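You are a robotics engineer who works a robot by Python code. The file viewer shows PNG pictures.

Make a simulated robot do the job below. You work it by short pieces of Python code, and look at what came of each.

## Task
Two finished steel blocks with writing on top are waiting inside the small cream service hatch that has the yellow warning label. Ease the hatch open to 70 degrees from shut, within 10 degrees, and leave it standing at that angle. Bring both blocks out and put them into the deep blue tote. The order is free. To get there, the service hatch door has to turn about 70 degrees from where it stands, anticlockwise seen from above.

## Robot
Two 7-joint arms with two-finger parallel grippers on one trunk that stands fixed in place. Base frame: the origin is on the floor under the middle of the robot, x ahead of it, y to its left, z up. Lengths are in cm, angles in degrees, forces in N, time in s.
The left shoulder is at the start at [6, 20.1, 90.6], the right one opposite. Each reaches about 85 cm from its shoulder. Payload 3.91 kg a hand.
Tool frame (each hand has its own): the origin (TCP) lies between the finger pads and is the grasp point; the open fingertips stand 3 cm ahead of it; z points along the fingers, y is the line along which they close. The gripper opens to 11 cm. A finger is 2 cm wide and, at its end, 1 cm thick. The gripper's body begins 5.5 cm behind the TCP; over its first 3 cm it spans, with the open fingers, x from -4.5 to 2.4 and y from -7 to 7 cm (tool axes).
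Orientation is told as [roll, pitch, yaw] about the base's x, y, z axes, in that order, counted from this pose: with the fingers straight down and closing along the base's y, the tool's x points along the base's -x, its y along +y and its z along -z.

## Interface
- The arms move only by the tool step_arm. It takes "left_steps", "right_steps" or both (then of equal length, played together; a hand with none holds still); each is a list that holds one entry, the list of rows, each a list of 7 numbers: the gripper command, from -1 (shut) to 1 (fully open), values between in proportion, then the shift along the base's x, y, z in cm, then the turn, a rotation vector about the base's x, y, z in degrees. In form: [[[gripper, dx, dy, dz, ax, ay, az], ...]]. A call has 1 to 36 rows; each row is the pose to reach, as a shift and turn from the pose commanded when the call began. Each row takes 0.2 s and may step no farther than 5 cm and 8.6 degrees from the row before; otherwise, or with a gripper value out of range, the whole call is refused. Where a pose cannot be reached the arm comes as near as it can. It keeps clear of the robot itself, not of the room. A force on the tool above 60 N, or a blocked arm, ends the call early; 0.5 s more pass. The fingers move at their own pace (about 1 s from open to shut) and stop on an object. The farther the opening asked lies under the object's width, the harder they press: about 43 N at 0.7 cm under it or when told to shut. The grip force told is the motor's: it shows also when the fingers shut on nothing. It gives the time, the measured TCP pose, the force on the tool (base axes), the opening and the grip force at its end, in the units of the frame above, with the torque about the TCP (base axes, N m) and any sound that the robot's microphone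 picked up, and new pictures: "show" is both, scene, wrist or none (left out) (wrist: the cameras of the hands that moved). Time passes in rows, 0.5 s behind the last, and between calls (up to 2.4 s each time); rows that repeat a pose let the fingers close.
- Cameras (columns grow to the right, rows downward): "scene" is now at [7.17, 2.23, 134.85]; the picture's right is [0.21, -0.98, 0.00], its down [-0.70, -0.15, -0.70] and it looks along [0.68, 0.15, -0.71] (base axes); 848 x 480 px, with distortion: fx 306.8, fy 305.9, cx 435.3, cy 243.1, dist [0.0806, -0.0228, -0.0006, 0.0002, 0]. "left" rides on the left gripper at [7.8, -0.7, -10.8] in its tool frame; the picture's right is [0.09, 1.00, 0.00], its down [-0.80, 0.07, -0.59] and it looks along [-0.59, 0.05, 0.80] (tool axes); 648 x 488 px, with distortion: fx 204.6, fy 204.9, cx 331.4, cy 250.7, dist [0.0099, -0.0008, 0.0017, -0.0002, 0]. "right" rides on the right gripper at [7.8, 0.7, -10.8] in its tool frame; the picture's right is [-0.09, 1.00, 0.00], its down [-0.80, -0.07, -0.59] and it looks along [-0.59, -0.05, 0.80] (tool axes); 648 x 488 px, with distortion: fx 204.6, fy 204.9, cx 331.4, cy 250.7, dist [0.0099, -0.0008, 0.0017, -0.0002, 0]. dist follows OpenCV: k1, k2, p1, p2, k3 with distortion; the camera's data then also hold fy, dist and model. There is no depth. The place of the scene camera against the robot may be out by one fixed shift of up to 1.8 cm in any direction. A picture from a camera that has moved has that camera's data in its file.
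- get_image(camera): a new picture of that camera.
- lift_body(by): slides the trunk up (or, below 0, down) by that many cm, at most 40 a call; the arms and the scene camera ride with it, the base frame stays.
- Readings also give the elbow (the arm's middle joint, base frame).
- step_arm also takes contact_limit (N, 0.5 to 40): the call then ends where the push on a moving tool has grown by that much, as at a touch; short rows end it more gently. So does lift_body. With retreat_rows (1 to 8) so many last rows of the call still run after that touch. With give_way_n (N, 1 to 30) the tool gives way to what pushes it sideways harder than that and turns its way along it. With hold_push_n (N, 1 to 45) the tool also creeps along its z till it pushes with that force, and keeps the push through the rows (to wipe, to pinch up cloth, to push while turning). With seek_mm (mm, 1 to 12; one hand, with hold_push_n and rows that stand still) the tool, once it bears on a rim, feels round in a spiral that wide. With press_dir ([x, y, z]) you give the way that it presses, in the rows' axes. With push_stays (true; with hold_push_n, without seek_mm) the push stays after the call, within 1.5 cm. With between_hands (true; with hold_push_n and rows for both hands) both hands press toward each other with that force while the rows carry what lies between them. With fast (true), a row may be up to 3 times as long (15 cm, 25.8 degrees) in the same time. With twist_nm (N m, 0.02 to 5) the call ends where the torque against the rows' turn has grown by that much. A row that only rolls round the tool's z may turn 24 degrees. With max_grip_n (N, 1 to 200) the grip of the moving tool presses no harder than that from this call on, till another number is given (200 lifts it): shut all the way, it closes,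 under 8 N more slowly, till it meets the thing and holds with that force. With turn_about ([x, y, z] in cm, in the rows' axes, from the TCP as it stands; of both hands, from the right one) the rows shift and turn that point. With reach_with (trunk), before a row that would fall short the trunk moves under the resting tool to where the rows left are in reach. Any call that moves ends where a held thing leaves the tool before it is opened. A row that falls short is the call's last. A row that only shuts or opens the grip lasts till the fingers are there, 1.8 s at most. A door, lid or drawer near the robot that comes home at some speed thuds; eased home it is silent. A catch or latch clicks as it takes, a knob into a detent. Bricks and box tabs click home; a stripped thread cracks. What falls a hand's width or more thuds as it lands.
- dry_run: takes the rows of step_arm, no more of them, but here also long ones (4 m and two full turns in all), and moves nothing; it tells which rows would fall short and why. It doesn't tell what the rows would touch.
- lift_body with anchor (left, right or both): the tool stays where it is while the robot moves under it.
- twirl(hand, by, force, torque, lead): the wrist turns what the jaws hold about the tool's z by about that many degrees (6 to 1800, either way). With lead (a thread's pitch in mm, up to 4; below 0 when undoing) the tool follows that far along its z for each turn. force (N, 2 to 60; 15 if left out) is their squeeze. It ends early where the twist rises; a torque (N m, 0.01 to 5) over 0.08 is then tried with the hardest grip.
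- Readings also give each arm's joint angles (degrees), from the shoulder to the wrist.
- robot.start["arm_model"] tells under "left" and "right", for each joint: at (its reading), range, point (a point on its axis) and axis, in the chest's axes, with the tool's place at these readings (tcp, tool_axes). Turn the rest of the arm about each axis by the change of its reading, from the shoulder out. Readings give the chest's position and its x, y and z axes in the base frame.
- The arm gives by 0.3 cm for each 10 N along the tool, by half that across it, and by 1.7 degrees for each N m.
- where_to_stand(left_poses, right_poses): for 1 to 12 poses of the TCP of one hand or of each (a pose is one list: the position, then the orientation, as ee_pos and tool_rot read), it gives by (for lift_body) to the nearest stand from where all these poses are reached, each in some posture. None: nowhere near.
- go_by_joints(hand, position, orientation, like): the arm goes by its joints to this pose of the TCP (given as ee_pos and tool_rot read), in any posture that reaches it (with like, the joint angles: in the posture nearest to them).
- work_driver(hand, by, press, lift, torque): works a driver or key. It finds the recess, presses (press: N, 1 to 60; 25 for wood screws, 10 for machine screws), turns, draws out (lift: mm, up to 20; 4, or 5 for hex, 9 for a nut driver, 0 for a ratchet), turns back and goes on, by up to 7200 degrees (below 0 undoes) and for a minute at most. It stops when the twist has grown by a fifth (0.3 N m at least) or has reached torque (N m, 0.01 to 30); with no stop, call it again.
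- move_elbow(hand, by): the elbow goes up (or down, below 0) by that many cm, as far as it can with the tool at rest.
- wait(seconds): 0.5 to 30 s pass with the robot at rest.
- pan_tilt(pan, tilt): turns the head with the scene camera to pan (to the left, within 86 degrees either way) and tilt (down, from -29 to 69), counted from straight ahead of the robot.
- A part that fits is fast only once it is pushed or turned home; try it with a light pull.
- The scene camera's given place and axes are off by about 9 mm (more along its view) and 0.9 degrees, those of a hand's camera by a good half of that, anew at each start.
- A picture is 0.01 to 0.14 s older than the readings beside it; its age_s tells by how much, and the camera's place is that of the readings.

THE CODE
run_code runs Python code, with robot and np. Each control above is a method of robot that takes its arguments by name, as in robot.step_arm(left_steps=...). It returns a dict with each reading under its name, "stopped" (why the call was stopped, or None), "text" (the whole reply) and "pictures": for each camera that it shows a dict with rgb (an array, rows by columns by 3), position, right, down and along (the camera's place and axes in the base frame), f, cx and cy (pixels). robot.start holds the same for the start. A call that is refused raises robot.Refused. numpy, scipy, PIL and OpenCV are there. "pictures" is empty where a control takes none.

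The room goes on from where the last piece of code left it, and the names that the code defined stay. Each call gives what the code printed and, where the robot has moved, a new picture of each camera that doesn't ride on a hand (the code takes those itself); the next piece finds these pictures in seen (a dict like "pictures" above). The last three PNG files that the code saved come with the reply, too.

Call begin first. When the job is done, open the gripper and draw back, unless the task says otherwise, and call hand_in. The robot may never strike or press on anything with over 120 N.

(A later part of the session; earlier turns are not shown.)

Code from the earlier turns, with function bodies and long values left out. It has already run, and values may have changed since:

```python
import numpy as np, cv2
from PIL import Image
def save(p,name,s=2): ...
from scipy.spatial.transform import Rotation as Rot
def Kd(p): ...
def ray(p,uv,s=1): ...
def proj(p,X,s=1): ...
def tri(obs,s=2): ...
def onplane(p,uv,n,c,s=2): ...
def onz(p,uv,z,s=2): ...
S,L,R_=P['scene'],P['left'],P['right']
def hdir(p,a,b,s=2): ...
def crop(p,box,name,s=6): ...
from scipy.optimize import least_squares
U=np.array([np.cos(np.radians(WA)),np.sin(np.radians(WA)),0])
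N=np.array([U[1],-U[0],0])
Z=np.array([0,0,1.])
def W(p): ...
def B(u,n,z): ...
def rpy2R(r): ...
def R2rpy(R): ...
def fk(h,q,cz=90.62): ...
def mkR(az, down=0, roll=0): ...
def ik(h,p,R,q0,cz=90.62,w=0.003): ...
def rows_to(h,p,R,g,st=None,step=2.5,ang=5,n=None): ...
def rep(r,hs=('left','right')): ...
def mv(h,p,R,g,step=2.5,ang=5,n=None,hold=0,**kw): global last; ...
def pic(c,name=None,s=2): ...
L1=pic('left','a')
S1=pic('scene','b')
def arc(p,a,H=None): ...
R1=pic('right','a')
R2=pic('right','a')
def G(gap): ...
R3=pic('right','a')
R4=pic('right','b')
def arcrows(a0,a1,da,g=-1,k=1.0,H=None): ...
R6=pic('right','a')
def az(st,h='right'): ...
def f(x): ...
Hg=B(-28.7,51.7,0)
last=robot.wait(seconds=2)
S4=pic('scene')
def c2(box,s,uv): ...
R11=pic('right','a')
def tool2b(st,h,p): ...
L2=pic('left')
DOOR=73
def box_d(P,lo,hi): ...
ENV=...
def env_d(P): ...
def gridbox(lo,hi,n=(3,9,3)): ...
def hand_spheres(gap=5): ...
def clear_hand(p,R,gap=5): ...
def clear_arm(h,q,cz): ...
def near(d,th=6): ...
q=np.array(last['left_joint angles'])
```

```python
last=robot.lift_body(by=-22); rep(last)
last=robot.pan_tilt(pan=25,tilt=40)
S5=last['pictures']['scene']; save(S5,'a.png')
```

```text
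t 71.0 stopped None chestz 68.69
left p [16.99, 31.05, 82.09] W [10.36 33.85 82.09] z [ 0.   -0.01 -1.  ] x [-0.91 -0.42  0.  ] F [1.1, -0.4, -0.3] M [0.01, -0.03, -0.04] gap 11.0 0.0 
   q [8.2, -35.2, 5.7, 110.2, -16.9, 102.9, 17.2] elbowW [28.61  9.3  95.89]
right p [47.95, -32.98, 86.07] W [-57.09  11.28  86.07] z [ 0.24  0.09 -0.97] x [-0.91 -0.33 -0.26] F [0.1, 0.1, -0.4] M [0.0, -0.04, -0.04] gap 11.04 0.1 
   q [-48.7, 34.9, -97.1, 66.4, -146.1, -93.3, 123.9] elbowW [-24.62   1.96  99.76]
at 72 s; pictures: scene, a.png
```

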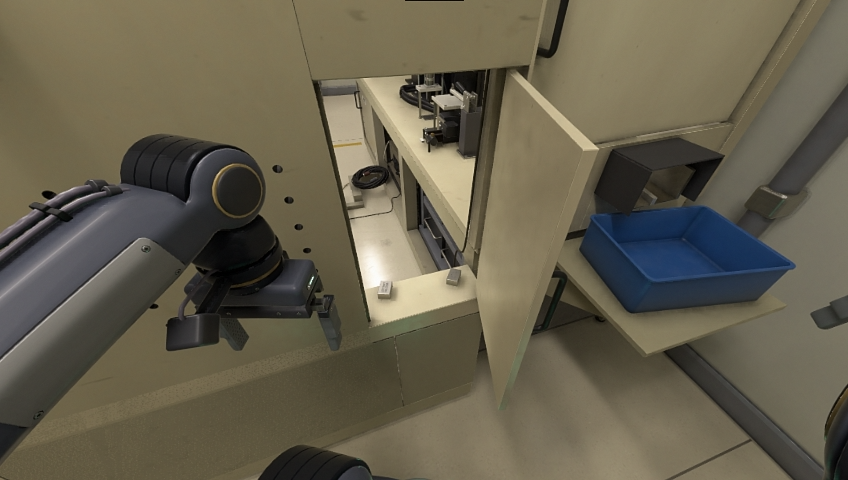

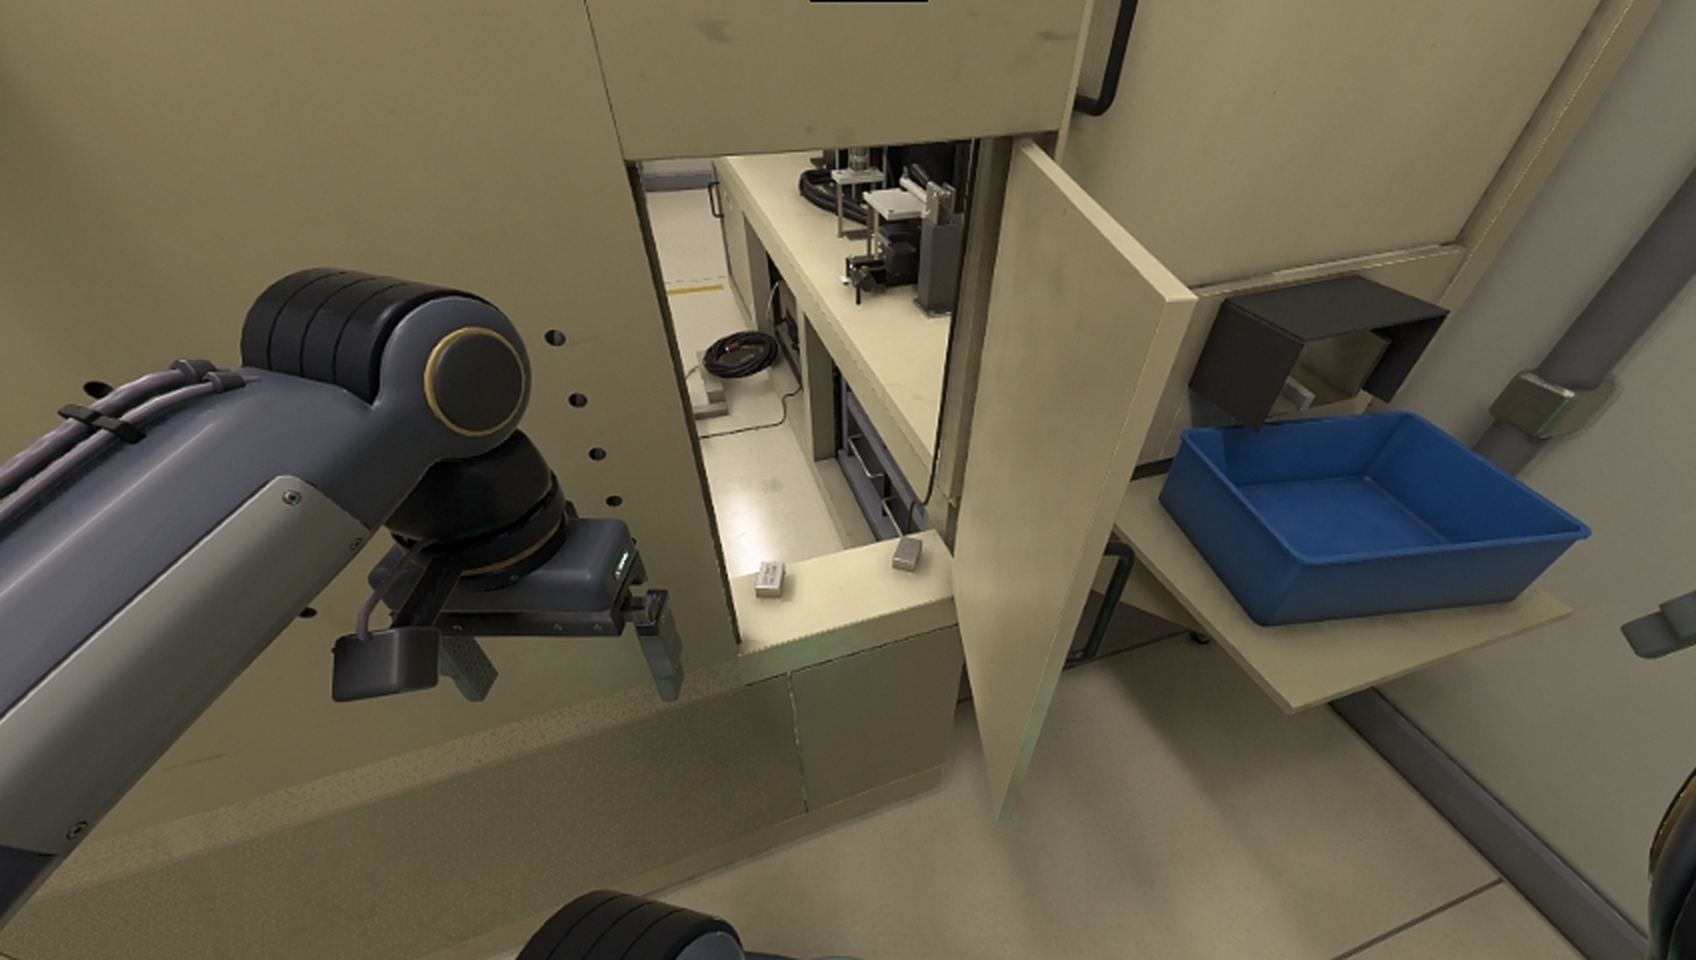

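```python
def simpath(h,p,R,gap=11,st=None,n=8,verbose=True):
    st=st or last
    p0=np.array(st[h+'_ee_pos']);Rr=rpy2R(st[h+'_tool_rot']);rv=Rot.from_matrix(R@Rr.T).as_rotvec()
    q=np.array(st[h+'_joint angles']);cz=st['chest position'][2];mh={};ma={}
    for t in np.linspace(0,1,n+1)[1:]:
        pp=p0+(np.array(p)-p0)*t;RR=Rot.from_rotvec(rv*t).as_matrix()@Rr
        q,e=ik(h,pp,RR,q,cz)
        for k,v in clear_hand(pp,RR,gap).items(): mh[k]=min(mh.get(k,99),v)
        for k,v in clear_arm(h,q,cz).items(): ma[k]=min(ma.get(k,99),v)
    if verbose: print('sim hand',near(mh),'arm',near(ma),'q',q.round(0),'e',round(e,2))
    return mh,ma,q
def smv(h,p,R,gap,mh_=1.5,ma_=1.5,gc=None,**kw):
    mh,ma,q=simpath(h,p,R,gap)
    if min(mh.values())<mh_ or min(ma.values())<ma_: print('NOT MOVED: clearance'); return None
    r=mv(h,p,R,G(gap) if gc is None else gc,**kw)
    if r: print('   actual arm clearance',near(clear_arm(h,r[h+'_joint angles'],r['chest position'][2])))
    return r
smv('left',B(-3,41,78),mkR(35,88,180),11,step=1.2,ang=3)
L3=pic('left','a')
smv('left',B(-11,46,72),mkR(30,85,180),11,step=1.0,ang=3)
L4=pic('left','b')
```

```text
sim hand {'wallL': 4.1} arm {'wallL': 4.1} q [ 11. -10.  18. 106. -18.  85.  43.] e 0.0
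t 75.5 stopped None chestz 68.68
left p [31.36, 26.33, 77.86] W [-3.06 40.83 77.86] z [ 0.03  0.02 -1.  ] x [-0.82 -0.58 -0.03] F [-1.3, 1.0, -0.5] M [-0.02, -0.04, -0.02] gap 11.0 0.1 
   q [11.7, -10.4, 19.0, 105.9, -18.1, 85.3, 43.7] elbowW [ 21.54  21.33 100.25]
  >> left joints allow a turn about the tool's z of: [220.0, -130.0]
   actual arm clearance {'wallL': 4.3}
sim hand {'wallL': 3.0} arm {'wallL': 3.8} q [ 10.   7.  21. 102. -27.  73.  48.] e 0.0
t 78.4 stopped None chestz 68.68
left p [40.57, 24.12, 72.16] W [-11.07  45.88  72.16] z [ 0.07  0.05 -1.  ] x [-0.86 -0.5  -0.09] F [0.2, 0.0, 0.0] M [-0.02, -0.01, 0.0] gap 11.0 0.0 
   q [9.7, 7.1, 20.7, 102.1, -26.9, 73.3, 48.4] elbowW [16.08 29.69 99.93]
  >> left joints allow a turn about the tool's z of: [220.0, -120.0]
   actual arm clearance {'wallL': 4.8}
at 78 s; pictures: scene, a.png, b.png
```

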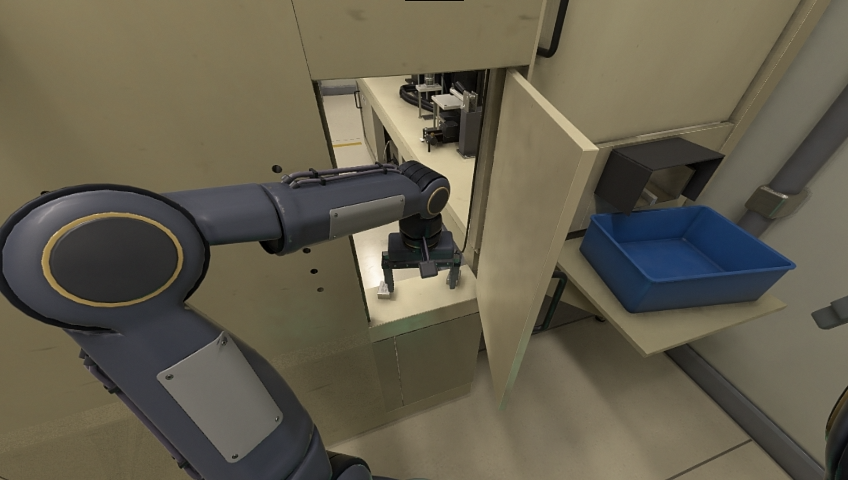

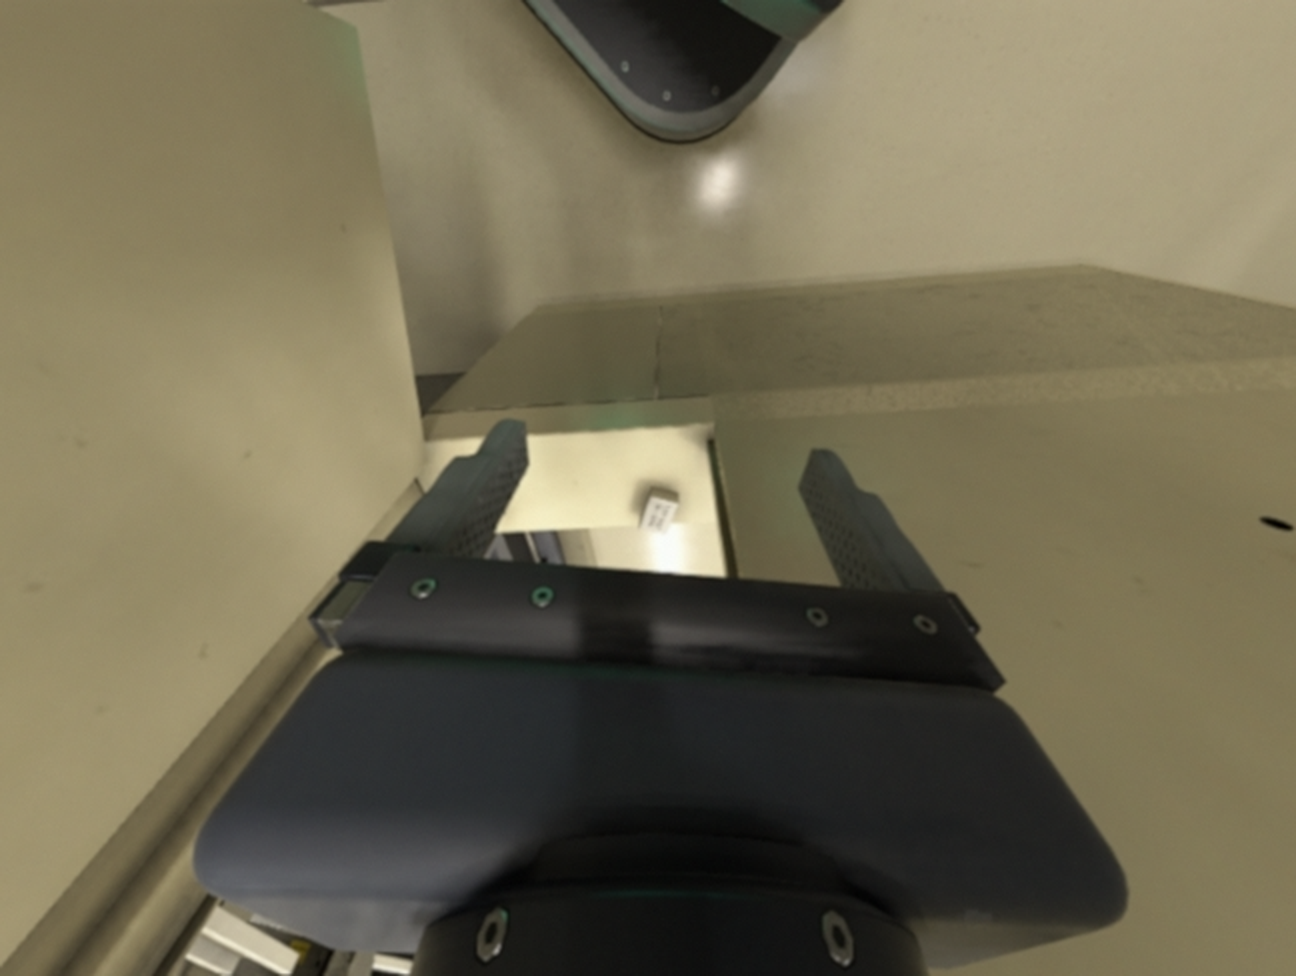

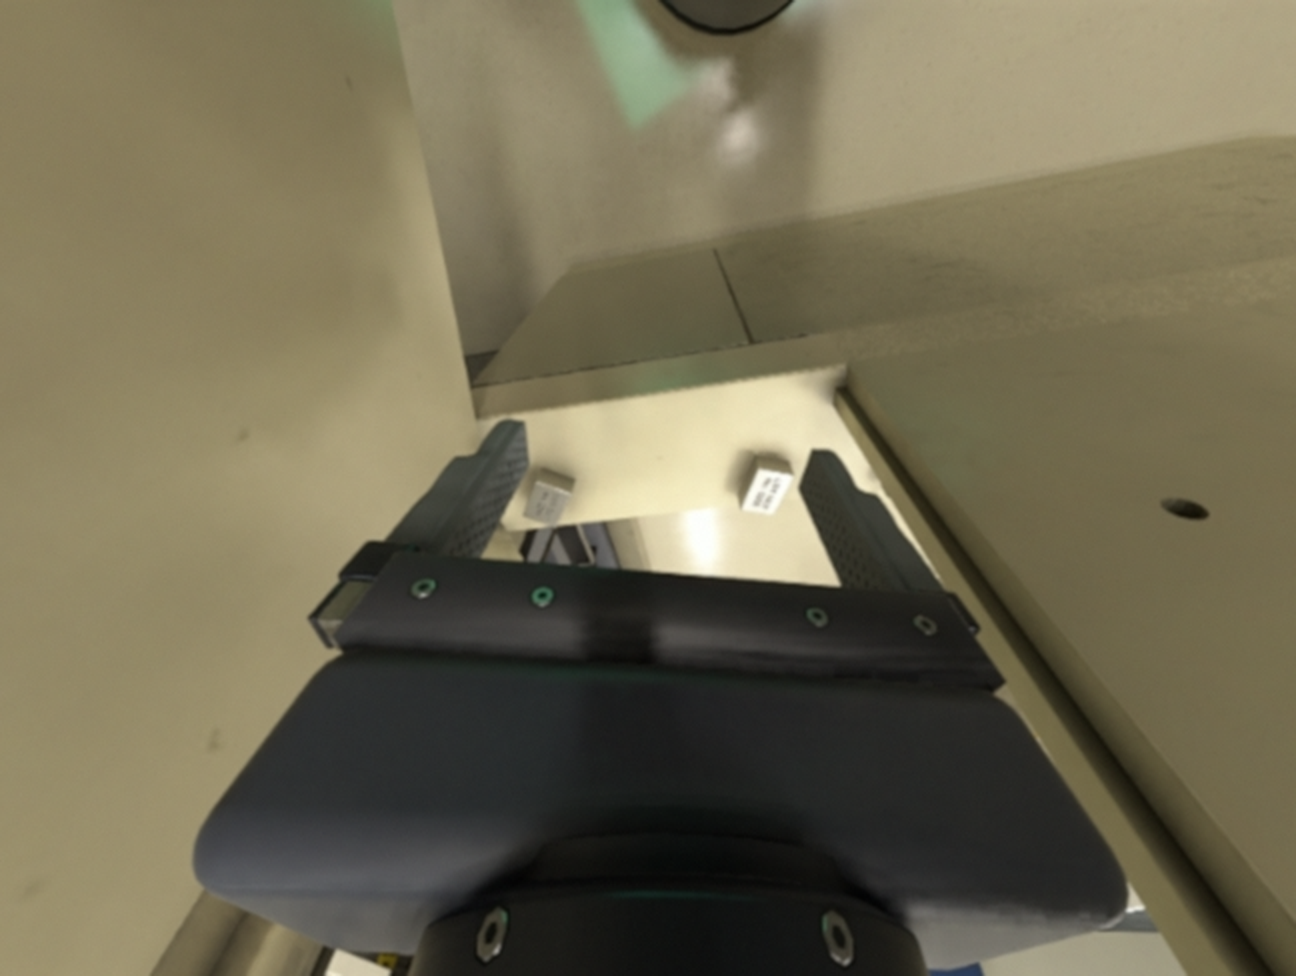

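```python
smv('left',B(-15,54,67),mkR(38,72,180),11,step=0.8,ang=2.5,contact_limit=8)
L5=pic('left','a')
S6=pic('scene','b')
```

```text
sim hand {'wallL': 4.0, 'door': 4.1} arm {'wallL': 3.1, 'door': 4.6} q [  8.  19.  16.  99. -45.  59.  65.] e 0.0
t 83.0 stopped None chestz 68.68
left p [49.17, 27.22, 66.87] W [-14.86  54.2   66.87] z [ 0.25  0.19 -0.95] x [-0.75 -0.58 -0.31] F [2.1, 0.3, 0.3] M [-0.02, -0.01, -0.02] gap 11.0 0.1 
   q [7.6, 18.5, 15.2, 99.2, -44.2, 58.5, 63.9] elbowW [11.83 34.77 98.35]
  >> left joints allow a turn about the tool's z of: [250.0, -110.0]
   actual arm clearance {'wallL': 3.0, 'door': 4.9}
at 83 s; pictures: scene, a.png, b.png
```

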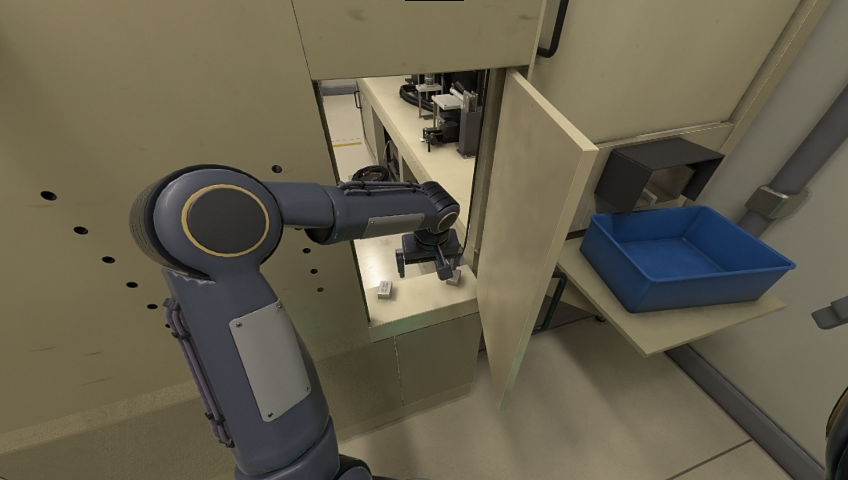

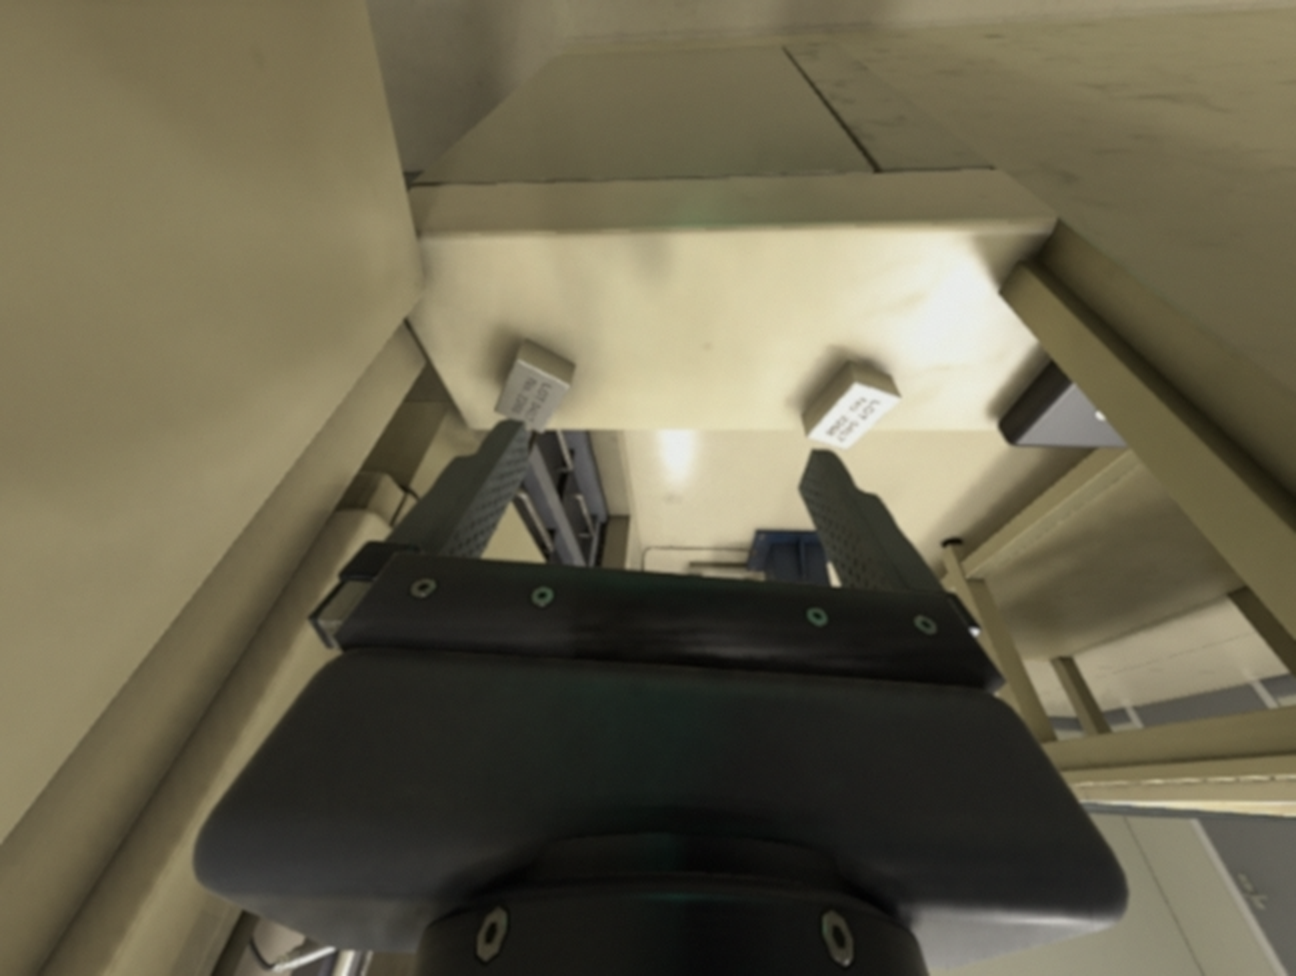

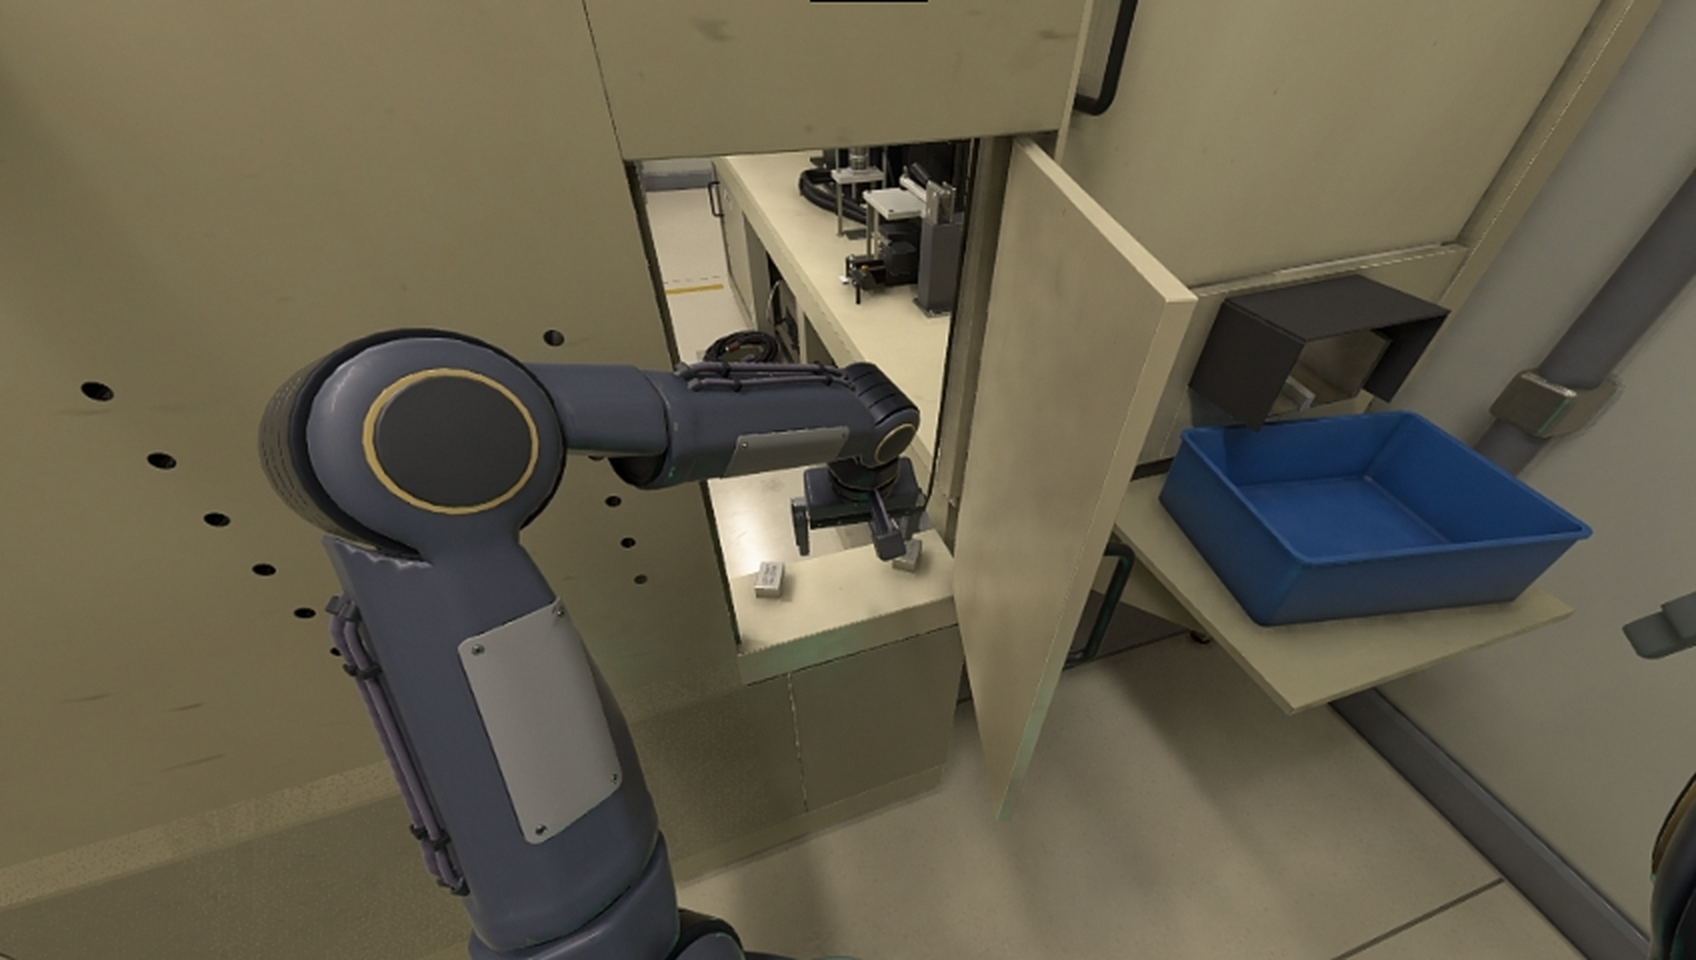

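```python
from PIL import ImageDraw
def sheet(items,name,s=10,w=64,h=64,cols=2):
    rows=(len(items)+cols-1)//cols
    out=Image.new('RGB',(cols*w*s,rows*h*s)); org=[]
    for i,(p,c) in enumerate(items):
        x0,y0=int(c[0]-w/2),int(c[1]-h/2)
        im=Image.fromarray(p['rgb'].astype(np.uint8)).crop((x0,y0,x0+w,y0+h)).resize((w*s,h*s),Image.BICUBIC)
        ox,oy=(i%cols)*w*s,(i//cols)*h*s; out.paste(im,(ox,oy)); org.append((x0,y0,ox,oy,s))
    out.save(name); return org
def s2p(o,uv): return ((uv[0]-o[2]+0.5)/o[4]+o[0]-0.5,(uv[1]-o[3]+0.5)/o[4]+o[1]-0.5)
oa=sheet([(L5,(426,203)),(L5,(268,192)),(L4,(383,242)),(L4,(274,248))],'a.png',s=9,w=64,h=56)
ob=sheet([(L3,(330,255)),(S5,(385,290)),(S5,(454,277)),(S4,(377,282))],'b.png',s=16,w=32,h=32)
```

```text
at 83 s; pictures: a.png, b.png
```

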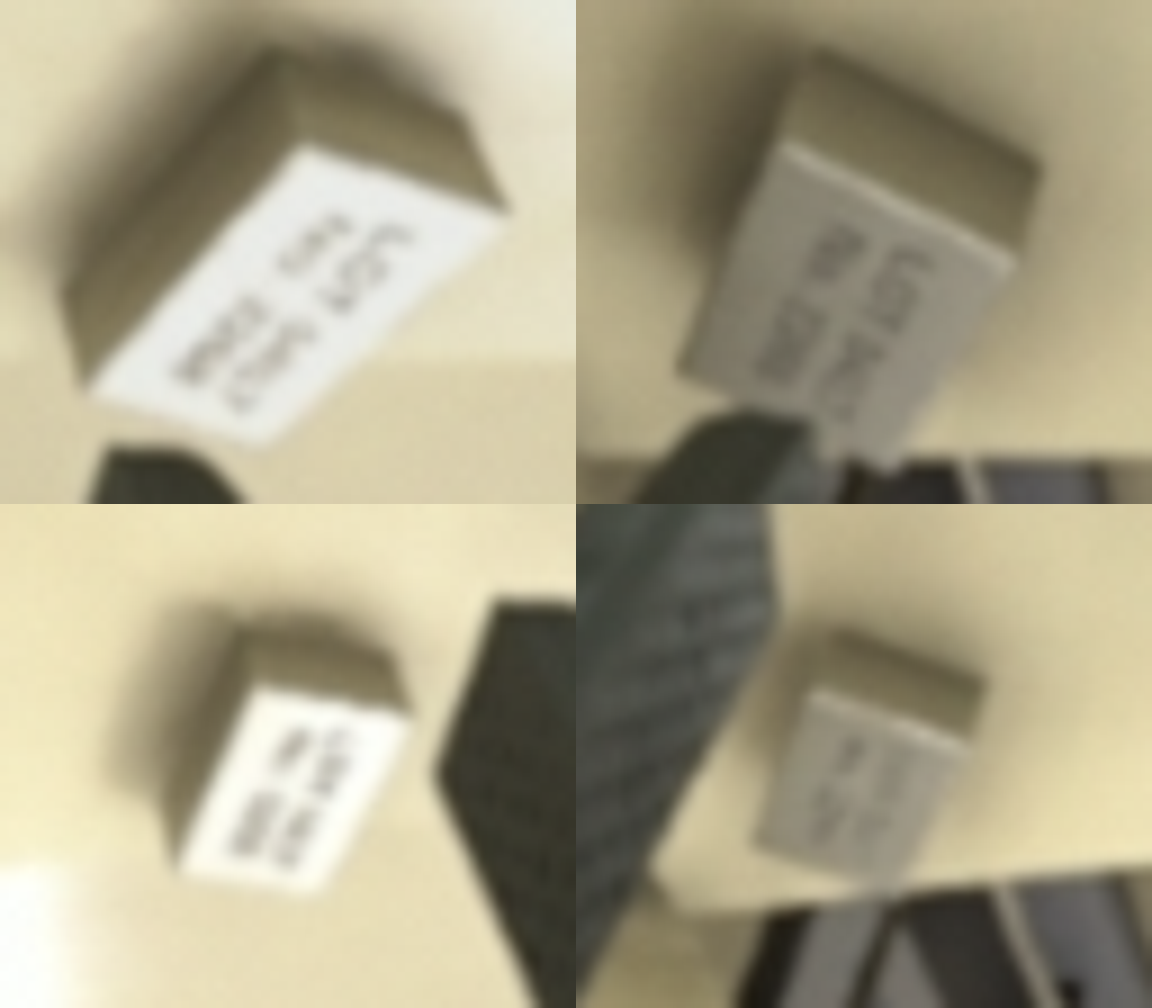

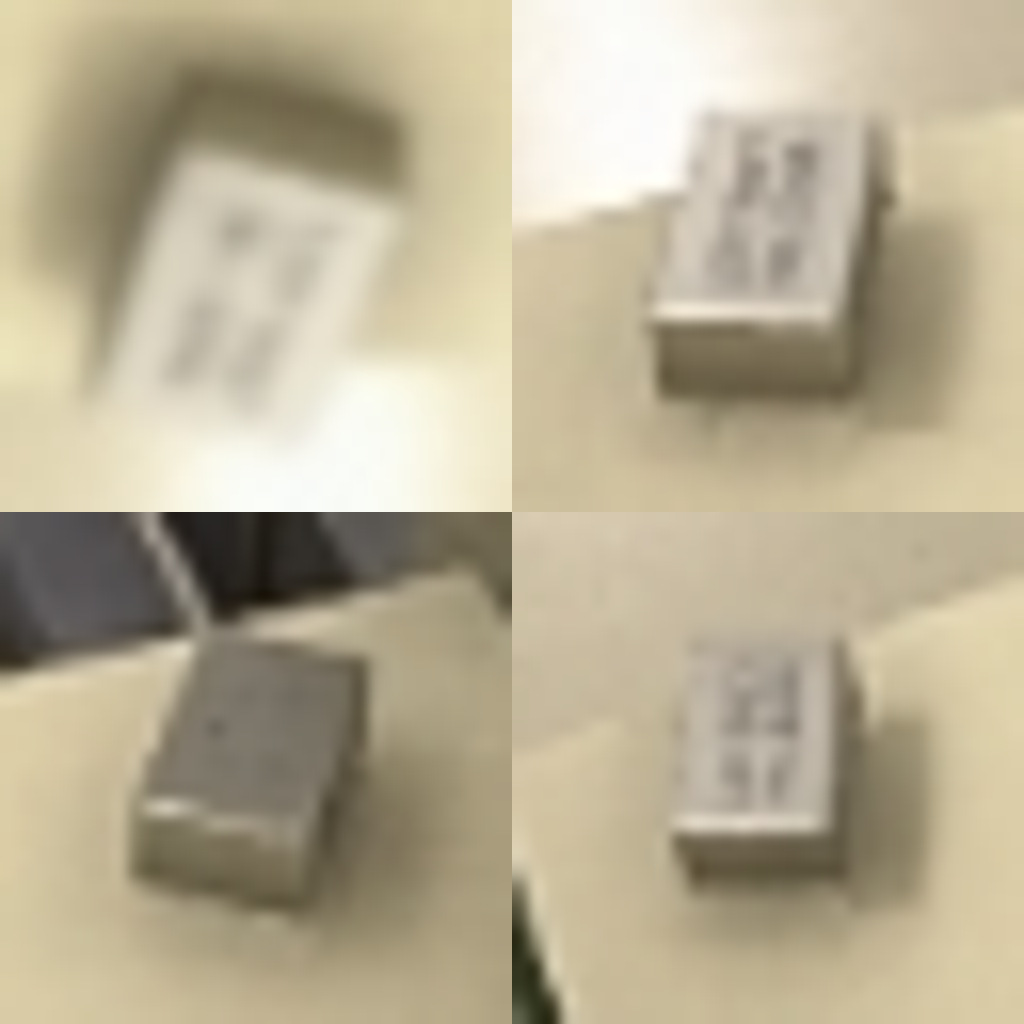

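```python
def camof(p): return 'scene' if p['rgb'].shape[1]==848 else ('left' if any(p is x for x in LEFTS) else 'right')
LEFTS=[L,L1,L2,L3,L4,L5]
def corr(p,c,x):
    # x: dict cam-> 6 (shift in cam axes, rotvec deg in cam axes); 'fix' base shift of scene
    M=np.array([p['right'],p['down'],p['along']]).T; v=x[c]
    M2=M@Rot.from_rotvec(v[3:6],degrees=True).as_matrix()
    q=dict(p); q['position']=p['position']+M@v[:3]+(x['fix'] if c=='scene' else 0); q['right'],q['down'],q['along']=M2.T; return q
def h2(uv): return ((uv[0]+.5)/2-.5,(uv[1]+.5)/2-.5)
PT=dict(
 sillFL=[(L5,(1058,217)),(L4,(848,365)),(L3,(714,423)),(S5,(738,655))],
 seam=[(L5,(878,171)),(L4,(752,344)),(L3,(657,399)),(S5,(790,673)),(S,(726,710)),(R_,(962,201))],
 spot=[(L5,(706,347)),(L4,(659,457)),(L3,(575,482))],
 h1=[(L,(815,348)),(L1,(678,448)),(S6,(641,579)),(S,(588,680)),(R1,(899,133)),(R2,(979,106)),(R3,(1050,51)),(R6,(997,79)),(L4,(1185,508))],
 h2=[(L,(830,363)),(L1,(679,470)),(S6,(628,542)),(S,(573,658)),(R1,(883,235)),(R2,(937,261)),(R3,(983,257)),(R4,(1065,263)),(R6,(949,253))],
 h3=[(L,(849,383)),(L1,(679,495)),(S5,(613,501)),(S,(556,633)),(R1,(870,319)),(R2,(908,373)),(R3,(940,392)),(R4,(997,423)),(R6,(916,375))],
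 h4=[(L,(873,408)),(L1,(680,526)),(S5,(597,454)),(S,(537,605)),(R1,(859,388)),(R2,(886,457)),(R3,(909,489)),(R4,(953,529)),(R6,(892,466))],
 h5=[(L,(905,440)),(L1,(682,564)),(S5,(578,400)),(S,(516,575)),(R2,(869,523)),(R3,(887,561)),(R6,(873,535))],
 shelfc=[(S1,(1150,641)),(L1,(207,328)),(R_,(560,378)),(R11,(777,62)),(S5,(1291,708))],
 shelfL=[(S1,(1011,468)),(L1,(377,524)),(R_,(746,517)),(R11,(863,408))],
 shelfR=[(S5,(1574,610)),(S1,(1364,545)),(R11,(419,335))],
 toteNear=[(S4,(1162,534)),(R11,(793,276)),(R_,(586,483)),(L1,(160,431)),(S5,(1303,561))],
 toteL=[(S4,(1086,421)),(R11,(815,480)),(R_,(697,585)),(L1,(268,559)),(S5,(1183,433))],
 toteR=[(S4,(1373,494)),(R11,(439,400)),(L,(227,598)),(S5,(1590,532))],
 toteFar=[(S4,(1269,391)),(R11,(568,535)),(L1,(80,567)),(S5,(1412,412))],
 floorFar=[(R11,(578,472)),(L1,(148,521)),(S5,(1368,477))],
 chute=[(R11,(773,479)),(L1,(190,550)),(S5,(1257,432))],
 dspot=[(L3,(247,454)),(L4,(242,435))],
)
PT={k:[(p,h2(uv)) for p,uv in v] for k,v in PT.items()}
names='nrt nlt flt frt nrb nlb frb'.split()
BO=[('A',L5,oa[0],[(303,145),(512,213),(262,450),(85,395),(275,50),(465,115),(60,292)]),
('B',L5,oa[1],[(782,148),(1015,265),(893,475),(677,375),(815,47),(1043,165)]),
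('A',L4,oa[2],[(255,688),(413,714),(320,897),(178,873),(240,628),(390,655)]),
('B',L4,oa[3],[(812,692),(970,748),(905,897),(752,845),(833,632),(988,682)]),
('A',L3,ob[0],[(185,145),(403,203),(297,445),(92,395),(190,68),(405,120)]),
('A',S5,ob[1],[(838,318),(650,315),(703,112),(872,112),(855,397),(660,395)]),
('B',S5,ob[2],[(308,830),(135,805),(207,636),(368,660),(300,908),(132,878)]),
('A',S4,ob[3],[(835,826),(672,828),(690,640),(843,637),(848,882),(688,885)])]
def corners(c,yaw,dims,z0,nm=names):
    a=np.radians(yaw);f=np.array([np.cos(a),np.sin(a),0]);l=np.array([-np.sin(a),np.cos(a),0])
    return np.array([np.r_[c,z0]+f*dims[0]/2*(1 if n[0]=='f' else -1)+l*dims[1]/2*(1 if n[1]=='l' else -1)+Z*dims[2]*(n[2]=='t') for n in nm])
# nominal hand cameras in tool frame, from start pictures
def cam_in_tool(p,st,h):
    R=rpy2R(st[h+'_tool_rot']); q=dict(p); q['position']=R.T@(p['position']-np.array(st[h+'_ee_pos']))
    for k in('right','down','along'): q[k]=R.T@p[k]
    return q
CT={'left':cam_in_tool(L,robot.start,'left'),'right':cam_in_tool(R_,robot.start,'right')}
print(CT['left']['position'],CT['right']['position'])
FO={'right':[(525,456.7),(828.3,431.7),(537.3,497.3),(822.3,473.3)],'left':[(524.3,421.7),(811.7,449.3),(528.3,463.3),(798.3,487.3)]}
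keys=list(PT); X0=np.array([tri(PT[k],1)[0] for k in keys])
def unpack(v):
    x=dict(left=v[0:6],right=v[6:12],scene=v[12:18],fix=v[18:21]); return x,v[21:31],v[31:33],v[33:].reshape(-1,3)
def res(v,show=False):
    x,b,ft,X=unpack(v); r=[]; cache={}
    def C(p):
        if id(p) not in cache: cache[id(p)]=corr(p,camof(p),x)
        return cache[id(p)]
    for k,Xk in zip(keys,X):
        e=np.array([proj(C(p),Xk)[0]-uv for p,uv in PT[k]]); r.append(e.ravel()/(1.5 if k.startswith(('tote','shelf','chute','floor')) else 0.7))
        if show: print(k,Xk,W(Xk),np.abs(e).max().round(1))
    for nm,p,o,uv in BO:
        c=b[0:3] if nm=='A' else b[3:6]
        e=proj(C(p),corners(c[:2],c[2],b[6:9],b[9])[:len(uv)])-np.array([s2p(o,u) for u in uv]); r.append(e.ravel()/0.7)
        if show: print(nm,np.abs(e).max().round(1))
    for h in FO:
        T=np.array([[ft[0],-5.5,ft[1]],[ft[0],5.5,ft[1]],[-ft[0],-5.5,ft[1]],[-ft[0],5.5,ft[1]]])
        e=proj(corr(CT[h],h,x),T)-np.array([h2(u) for u in FO[h]]); r.append(e.ravel()/0.6)
        if show: print(h,np.abs(e).max().round(1))
    r+= [v[0:12]/0.4,v[12:15]/0.7,v[15:18]/0.7,v[18:21]/1.0,(ft-[0.9,2.95])/0.1]
    return np.concatenate(r)
v0=np.r_[np.zeros(21),B(-6.7,58.6,0)[:2],15,B(-23.9,57.2,0)[:2],10,5,3,2,57,0.9,3,X0.ravel()]
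s=least_squares(res,v0,loss='soft_l1'); CAL,bl,ft,X=unpack(s.x); res(s.x,True)
print(CAL,ft); print('A',W(np.r_[bl[:2],0]),bl[2],'B',W(np.r_[bl[3:5],0]),bl[5],'dims',bl[6:9],'z0',bl[9])
```

```text
[  7.79  -0.54 -10.72] [  7.84   0.77 -10.85]
sillFL [35.57 35.56 55.49] [ 0.61 50.3  55.49] 0.4
seam [39.49 31.75 49.17] [-4.86 50.44 49.17] 1.0
spot [49.53 29.73 55.46] [-13.32  56.22  55.46] 0.3
h1 [30.52 40.29 71.35] [ 7.52 49.99 71.35] 1.5
h2 [30.5  40.26 76.23] [ 7.51 49.95 76.23] 1.2
h3 [30.5  40.27 81.14] [ 7.52 49.95 81.14] 0.7
h4 [30.5  40.27 86.04] [ 7.52 49.95 86.04] 0.9
h5 [30.5  40.26 90.93] [ 7.51 49.94 90.93] 1.0
shelfc [ 52.65 -18.2   59.39] [-49.8   24.97  59.39] 0.8
shelfL [76.56  5.66 59.54] [-49.42  58.75  59.54] 0.4
shelfR [ 78.87 -44.69  60.23] [-87.06  25.24  60.23] 0.1
toteNear [ 61.29 -15.1   70.58] [-53.61  33.32  70.58] 1.5
toteL [78.78 -3.05 71.14] [-57.2   54.25  71.14] 0.8
toteR [ 77.37 -39.52  71.1 ] [-82.32  27.77  71.1 ] 0.8
toteFar [ 94.53 -27.42  71.54] [-85.65  48.51  71.54] 1.1
floorFar [ 93.83 -27.26  61.59] [-85.04  48.12  61.59] 0.3
chute [76.52 -9.81 74.7 ] [-60.46  47.91  74.7 ] 0.4
dspot [45.75 12.66 72.73] [-22.89  41.58  72.73] 0.6
A 0.5
B 0.5
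A 0.6
B 0.7
A 0.4
A 0.6
B 1.0
A 0.4
right 0.9
left 0.9
{'left': array([-0.22, -0.05, -0.71, -0.26, -0.09, -0.81]), 'right': array([-0.56, -0.31,  0.4 ,  0.64, -0.04,  0.16]), 'scene': array([-0.02,  0.16, -1.66,  0.16, -0.51, -0.83]), 'fix': array([-0.97,  0.05,  0.56])} [0.9  2.84]
A [-5.04 59.29  0.  ] 23.984137952765263 B [-23.06  58.12   0.  ] 9.370661719495574 dims [4.28 2.87 1.84] z0 55.81437236945951
at 83 s; pictures: none, as the robot has not moved
```

```python
def CP(p,c): return corr(p,c,CAL)
l5=CP(L5,'left');l4=CP(L4,'left');s5=CP(S5,'scene')
for nm,uv in dict(FL=(1058,217),strip1=(1026,262),strip2=(1000,292),boxb=(998,425),boxb2=(1052,362),rearR=(470,428),rearmid=(750,430),doorin=(405,318),doorx=(424,290),FRx=(416,237),sillR=(428,355)).items():
    print(nm,W(onz(l5,uv,55.6)))
print('box top?',[W(onplane(l5,uv,U,W(onz(l5,(998,425),55.6))[0])) for uv in [(1013,445),(1075,385)]])
for nm,uv in dict(strip1=(842,388),strip2=(834,402)).items(): print(nm,W(onz(l4,uv,55.6)))
# door top corners in scene views
s4=CP(S4,'scene')
for nm,o in dict(topIn=[(s5,(1167,301)),(s4,(1003,491))],topOut=[(s5,(1197,299)),(s4,(1024,488))],botIn=[(s5,(998,820)),(s4,(940,737))]).items():
    X,e=tri(o);print(nm,X,W(X),e)
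for nm,uv in dict(hingeTopIn=(1013,143),hingeTopOut=(1030,139),topIn=(1167,301),topOut=(1197,299)).items(): print(nm,W(onz(s5,uv,105)))
print('door bottom inner edge',[W(onz(l5,uv,56.2)) for uv in [(368,0),(405,185),(424,290)]],[W(onz(CP(L3,'left'),uv,56.2)) for uv in [(358,28),(422,440)]])
print('frame top',[W(onplane(s5,uv,N,50.2)) for uv in [(624,160),(1058,131)]])
```

```text
FL [ 0.49 50.23 55.6 ]
strip1 [ 0.41 51.94 55.6 ]
strip2 [ 0.14 53.25 55.6 ]
boxb [ 5.2  61.61 55.6 ]
boxb2 [ 5.13 57.02 55.6 ]
rearR [-29.    62.45  55.6 ]
rearmid [-10.05  62.31  55.6 ]
doorin [-29.14  54.52  55.6 ]
doorx [-27.36  53.06  55.6 ]
FRx [-26.51  50.71  55.6 ]
sillR [-29.03  56.74  55.6 ]
box top? [array([ 5.2 , 61.46, 57.44]), array([ 5.2 , 56.93, 57.6 ])]
strip1 [ 0.45 51.99 55.6 ]
strip2 [ 0.02 53.03 55.6 ]
topIn [ 30.81   3.95 105.36] [-18.69  24.81 105.36] [0.07 0.07]
topOut [ 31.6    2.84 105.3 ] [-20.04  24.6  105.3 ] [0.02 0.02]
botIn [32.45  4.04 53.81] [-19.77  26.05  53.81] [0.06 0.06]
hingeTopIn [-27.13  52.8  105.  ]
hingeTopOut [-28.96  53.52 105.  ]
topIn [-19.39  25.41 105.  ]
topOut [-20.61  25.16 105.  ]
door bottom inner edge [array([-24.18,  44.08,  56.2 ]), array([-25.6 ,  48.64,  56.2 ]), array([-26.97,  52.75,  56.2 ])] [array([-18.75,  25.49,  56.2 ]), array([-26.18,  50.17,  56.2 ])]
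frame top [array([  0.47,  50.2 , 106.12]), array([-29.11,  50.2 , 106.07])]
at 83 s; pictures: none, as the robot has not moved
```

```python
ct=CP(CT['left'],'left')
print([onz(ct,uv,-5.5) for uv in [(392,552),(953,592)]])
print([onplane(ct,uv,[1,0,0],2.4) for uv in [(392,552),(953,592),(335,648),(1003,683),(330,662),(1010,705),(195,860),(1128,895)]])
ENV.update(wallL=([0.1,49.9,0],[80,53.5,200]),top=([-31,49.9,106],[1,55,200]),jambR=([-31.5,50.2,0],[-29,66,200]),sill=([-31,50.1,0],[12,62.4,55.7]),dbox=([5,56.5,55],[12,62,75]),shelf=([-90,24,50],[-49,62,59.7]))
def env_d(P):
    Pw=W(P); out={k:box_d(Pw,np.array(lo),np.array(hi)) for k,(lo,hi) in ENV.items()}
    Pd=W(Hg+Rot.from_euler('z',-DOOR,degrees=True).apply(P-Hg))
    out['door']=box_d(Pd,np.array([-28.6,51.6,56]),np.array([-0.4,53.3,105.5]))
    out['handle']=box_d(Pd,np.array([-5,47.6,75]),np.array([-3.8,52,88.3]))
    return out
Hg=B(-28.5,51.6,0)
cA=np.r_[bl[:2],55.7];yA=bl[2];cB=np.r_[bl[3:5],55.7];yB=bl[5]
def grasp(c,yaw,pitch,s_tip,lift=0.3):
    # s_tip: place of the fingertip centre along the heading from block centre
    R=mkR(yaw,pitch,180); f=np.array([np.cos(np.radians(yaw)),np.sin(np.radians(yaw)),0])
    tip=c+f*s_tip+Z*(lift+0.9*np.cos(np.radians(pitch)))
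    return tip-2.9*R[:,2],R
q=np.array(last['left_joint angles'])
for cz in (68.7,78):
  for nm,(p,R),gap in [('B45',grasp(cB,yB,45,-0.9),5),('B45m',grasp(cB,yB-5,45,-0.9),5),('B38',grasp(cB,yB,38,-0.9),5),('B55',grasp(cB,yB,55,-0.9),5),('A114_55',grasp(cA,yA+90,55,0.5),6.5),('A114_65',grasp(cA,yA+90,65,0.4),6.5),('A114_45',grasp(cA,yA+90,45,0.6),6.5),
       ('mid45',grasp(B(-14,55,55.7),20,45,-0.9),5)]:
    qq,e=ik('left',p,R,q,cz); pts=fk('left',qq,cz)[2]
    print(cz,nm,qq.round(0),round(e,2),'el',W(pts[3]),'wr',W(pts[5]),near(clear_arm('left',qq,cz)),near(clear_hand(p,R,gap)))
```

```text
[array([ 2.21, -5.56, -5.5 ]), array([ 2.27,  5.72, -5.5 ])]
[array([ 2.4 , -5.41, -5.68]), array([ 2.4 ,  5.58, -5.63]), array([ 2.4 , -5.16, -7.69]), array([ 2.4 ,  5.29, -7.56]), array([ 2.4 , -5.09, -7.92]), array([ 2.4 ,  5.16, -7.93]), array([  2.4 ,  -5.  , -10.08]), array([  2.4 ,   5.03, -10.07])]
68.7 B45 [  21.   31.   28.  115. -115.   35.  101.] 0.01 el [10.25 41.03 93.72] wr [-13.08  43.82  73.19] {'wallL': 1.9, 'door': 4.8} {'jambR': 3.1, 'sill': 0.2, 'door': 0.7}
68.7 B45m [  27.   31.   31.  116. -116.   31.   96.] 0.01 el [11.71 41.39 93.35] wr [-11.87  44.75  73.2 ] {'wallL': 1.5} {'jambR': 3.3, 'sill': 0.2, 'door': 1.3}
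68.7 B38 [  30.   35.   37.  120. -132.   44.  112.] 0.01 el [11.74 43.35 91.35] wr [-11.99  42.27  71.13] {'wallL': -0.4, 'door': 5.4} {'jambR': 3.2, 'sill': 0.2, 'door': 1.0}
68.7 B55 [  8.  29.  11. 108. -80.  28.  72.] 0.0 el [ 7.61 38.36 95.79] wr [-14.86  46.39  75.69] {'wallL': 3.1, 'door': 3.8} {'jambR': 2.7, 'sill': 0.2, 'door': 0.3}
68.7 A114_55 [ -1.  37.  -8.  90. -50.  75. 134.] 0.0 el [ 2.36 39.03 94.23] wr [-17.15  54.81  75.69] {'wallL': 1.9, 'jambR': 5.9, 'door': 4.1} {'wallL': 3.3, 'jambR': 5.8, 'sill': 0.2, 'door': 4.1}
68.7 A114_65 [  4.  32.  -5.  91. -44.  70. 129.] 0.0 el [ 5.31 38.8  95.13] wr [-13.93  56.    77.59] {'wallL': -0.4} {'wallL': 3.3, 'sill': 0.2}
68.7 A114_45 [ -5.  42. -10.  88. -54.  81. 139.] 0.0 el [-0.78 39.13 92.95] wr [-19.99  53.76  73.19] {'wallL': 3.8, 'jambR': 3.0, 'door': 1.1} {'wallL': 3.3, 'jambR': 3.0, 'sill': 0.2, 'door': 1.1}
68.7 mid45 [  25.   21.   27.  131. -120.   40.  117.] 0.01 el [13.75 37.12 96.56] wr [-6.83 39.11 73.2 ] {'wallL': 5.8} {'wallL': 4.2, 'sill': 0.2}
78 B45 [  33.   49.   35.  115. -136.   46.  110.] 0.01 el [ 9.8  48.08 93.98] wr [-13.08  43.82  73.19] {'wallL': -5.2, 'door': 4.8} {'jambR': 3.1, 'sill': 0.2, 'door': 0.7}
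78 B45m [  38.   50.   39.  115. -138.   43.  104.] 0.01 el [11.97 48.56 92.96] wr [-11.87  44.75  73.19] {'wallL': -5.7} {'jambR': 3.3, 'sill': 0.2, 'door': 1.3}
78 B38 [  36.   53.   37.  118. -150.   54.  118.] 0.01 el [10.51 49.24 91.59] wr [-11.99  42.27  71.13] {'wallL': -6.3, 'door': 5.4} {'jambR': 3.2, 'sill': 0.2, 'door': 1.0}
78 B55 [  22.   44.   23.  109. -112.   34.   96.] 0.01 el [ 6.89 45.32 98.03] wr [-14.87  46.39  75.69] {'wallL': -2.4, 'top': 3.9, 'door': 3.8} {'jambR': 2.7, 'sill': 0.2, 'door': 0.3}
78 A114_55 [ -1.  48. -13.  91. -51.  64. 140.] 0.0 el [-1.89 41.49 99.42] wr [-17.15  54.81  75.69] {'wallL': 1.6, 'top': 3.7, 'jambR': 5.9, 'door': 4.1} {'wallL': 3.3, 'jambR': 5.8, 'sill': 0.2, 'door': 4.1}
78 A114_65 [  4.  43. -11.  93. -46.  57. 134.] 0.0 el [  1.25  41.63 100.76] wr [-13.93  56.    77.59] {'wallL': 0.1, 'top': 2.8} {'wallL': 3.3, 'sill': 0.2}
78 A114_45 [ -4.  53. -15.  88. -54.  70. 145.] 0.0 el [-5.06 41.25 97.57] wr [-19.99  53.76  73.19] {'wallL': 3.1, 'top': 5.1, 'jambR': 3.0, 'door': 1.1} {'wallL': 3.3, 'jambR': 3.0, 'sill': 0.2, 'door': 1.1}
78 mid45 [  38.   44.   35.  130. -141.   57.  126.] 0.01 el [13.   46.75 96.03] wr [-6.83 39.11 73.19] {'wallL': -3.8} {'wallL': 4.2, 'sill': 0.2}
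at 83 s; pictures: none, as the robot has not moved
```

```python
def hand_spheres(gap=5):
    g=gap/2
    P=[gridbox([-2.4,-5.8,-13],[2.4,5.8,-5.5],(3,13,5)),gridbox([-4.5,-2.5,-10],[-2.4,2.5,-5.5],(2,4,3)),
       gridbox([-1,g,-5.5],[1,g+1.6,0],(2,2,5)),gridbox([-1,-g-1.6,-5.5],[1,-g,0],(2,2,5)),gridbox([-1,g,0],[1,g+1,3],(2,2,3)),gridbox([-1,-g-1,0],[1,-g,3],(2,2,3))]
    r=[np.zeros(len(x)) for x in P]
    P+= [np.array([[8.3,0,-12.2],[5.5,0,-14],[0,0,-14],[0,0,-17]])]; r+=[np.array([2.8,2,4.3,4.3])]
    return np.vstack(P),np.concatenate(r)
cz=last['chest position'][2]
cH=np.array([38,0,cz+15])
for hl,pl,pr,sl,sr in [(-90,48,55,-1.0,-1.2),(-90,48,55,-1.0,-3),(-90,45,45,-1,-1.2),(-90,48,65,-1,-1.2)]:
    pL,RL=grasp(cH,hl,pl,sl); pR,RR=grasp(cH,hl+180,pr,sr)
    rl=rows_to('left',pL,RL,G(2.9),n=24)+[None]*0; 
    pre=pR-8*RR[:,2]+np.array([0,-4,0])
    rr=rows_to('right',pre,RR,G(5),n=24)
    p0=np.array(last['right_ee_pos'])
    for t in np.linspace(0,1,13)[1:]:
        rl.append(rl[-1]); rr.append([G(5) if t<1 else G(2.9)]+list(pre+(pR-pre)*t-p0)+rr[23][4:])
    print(hl,pl,pr,sl,sr,robot.dry_run(left_steps=[rl],right_steps=[rr])['text'])
```

```text
-90 48 55 -1.0 -1.2 every row is in reach
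-90 48 55 -1.0 -3 every row is in reach
-90 45 45 -1 -1.2 every row is in reach
-90 48 65 -1 -1.2 every row is in reach
at 83 s; pictures: scene
```

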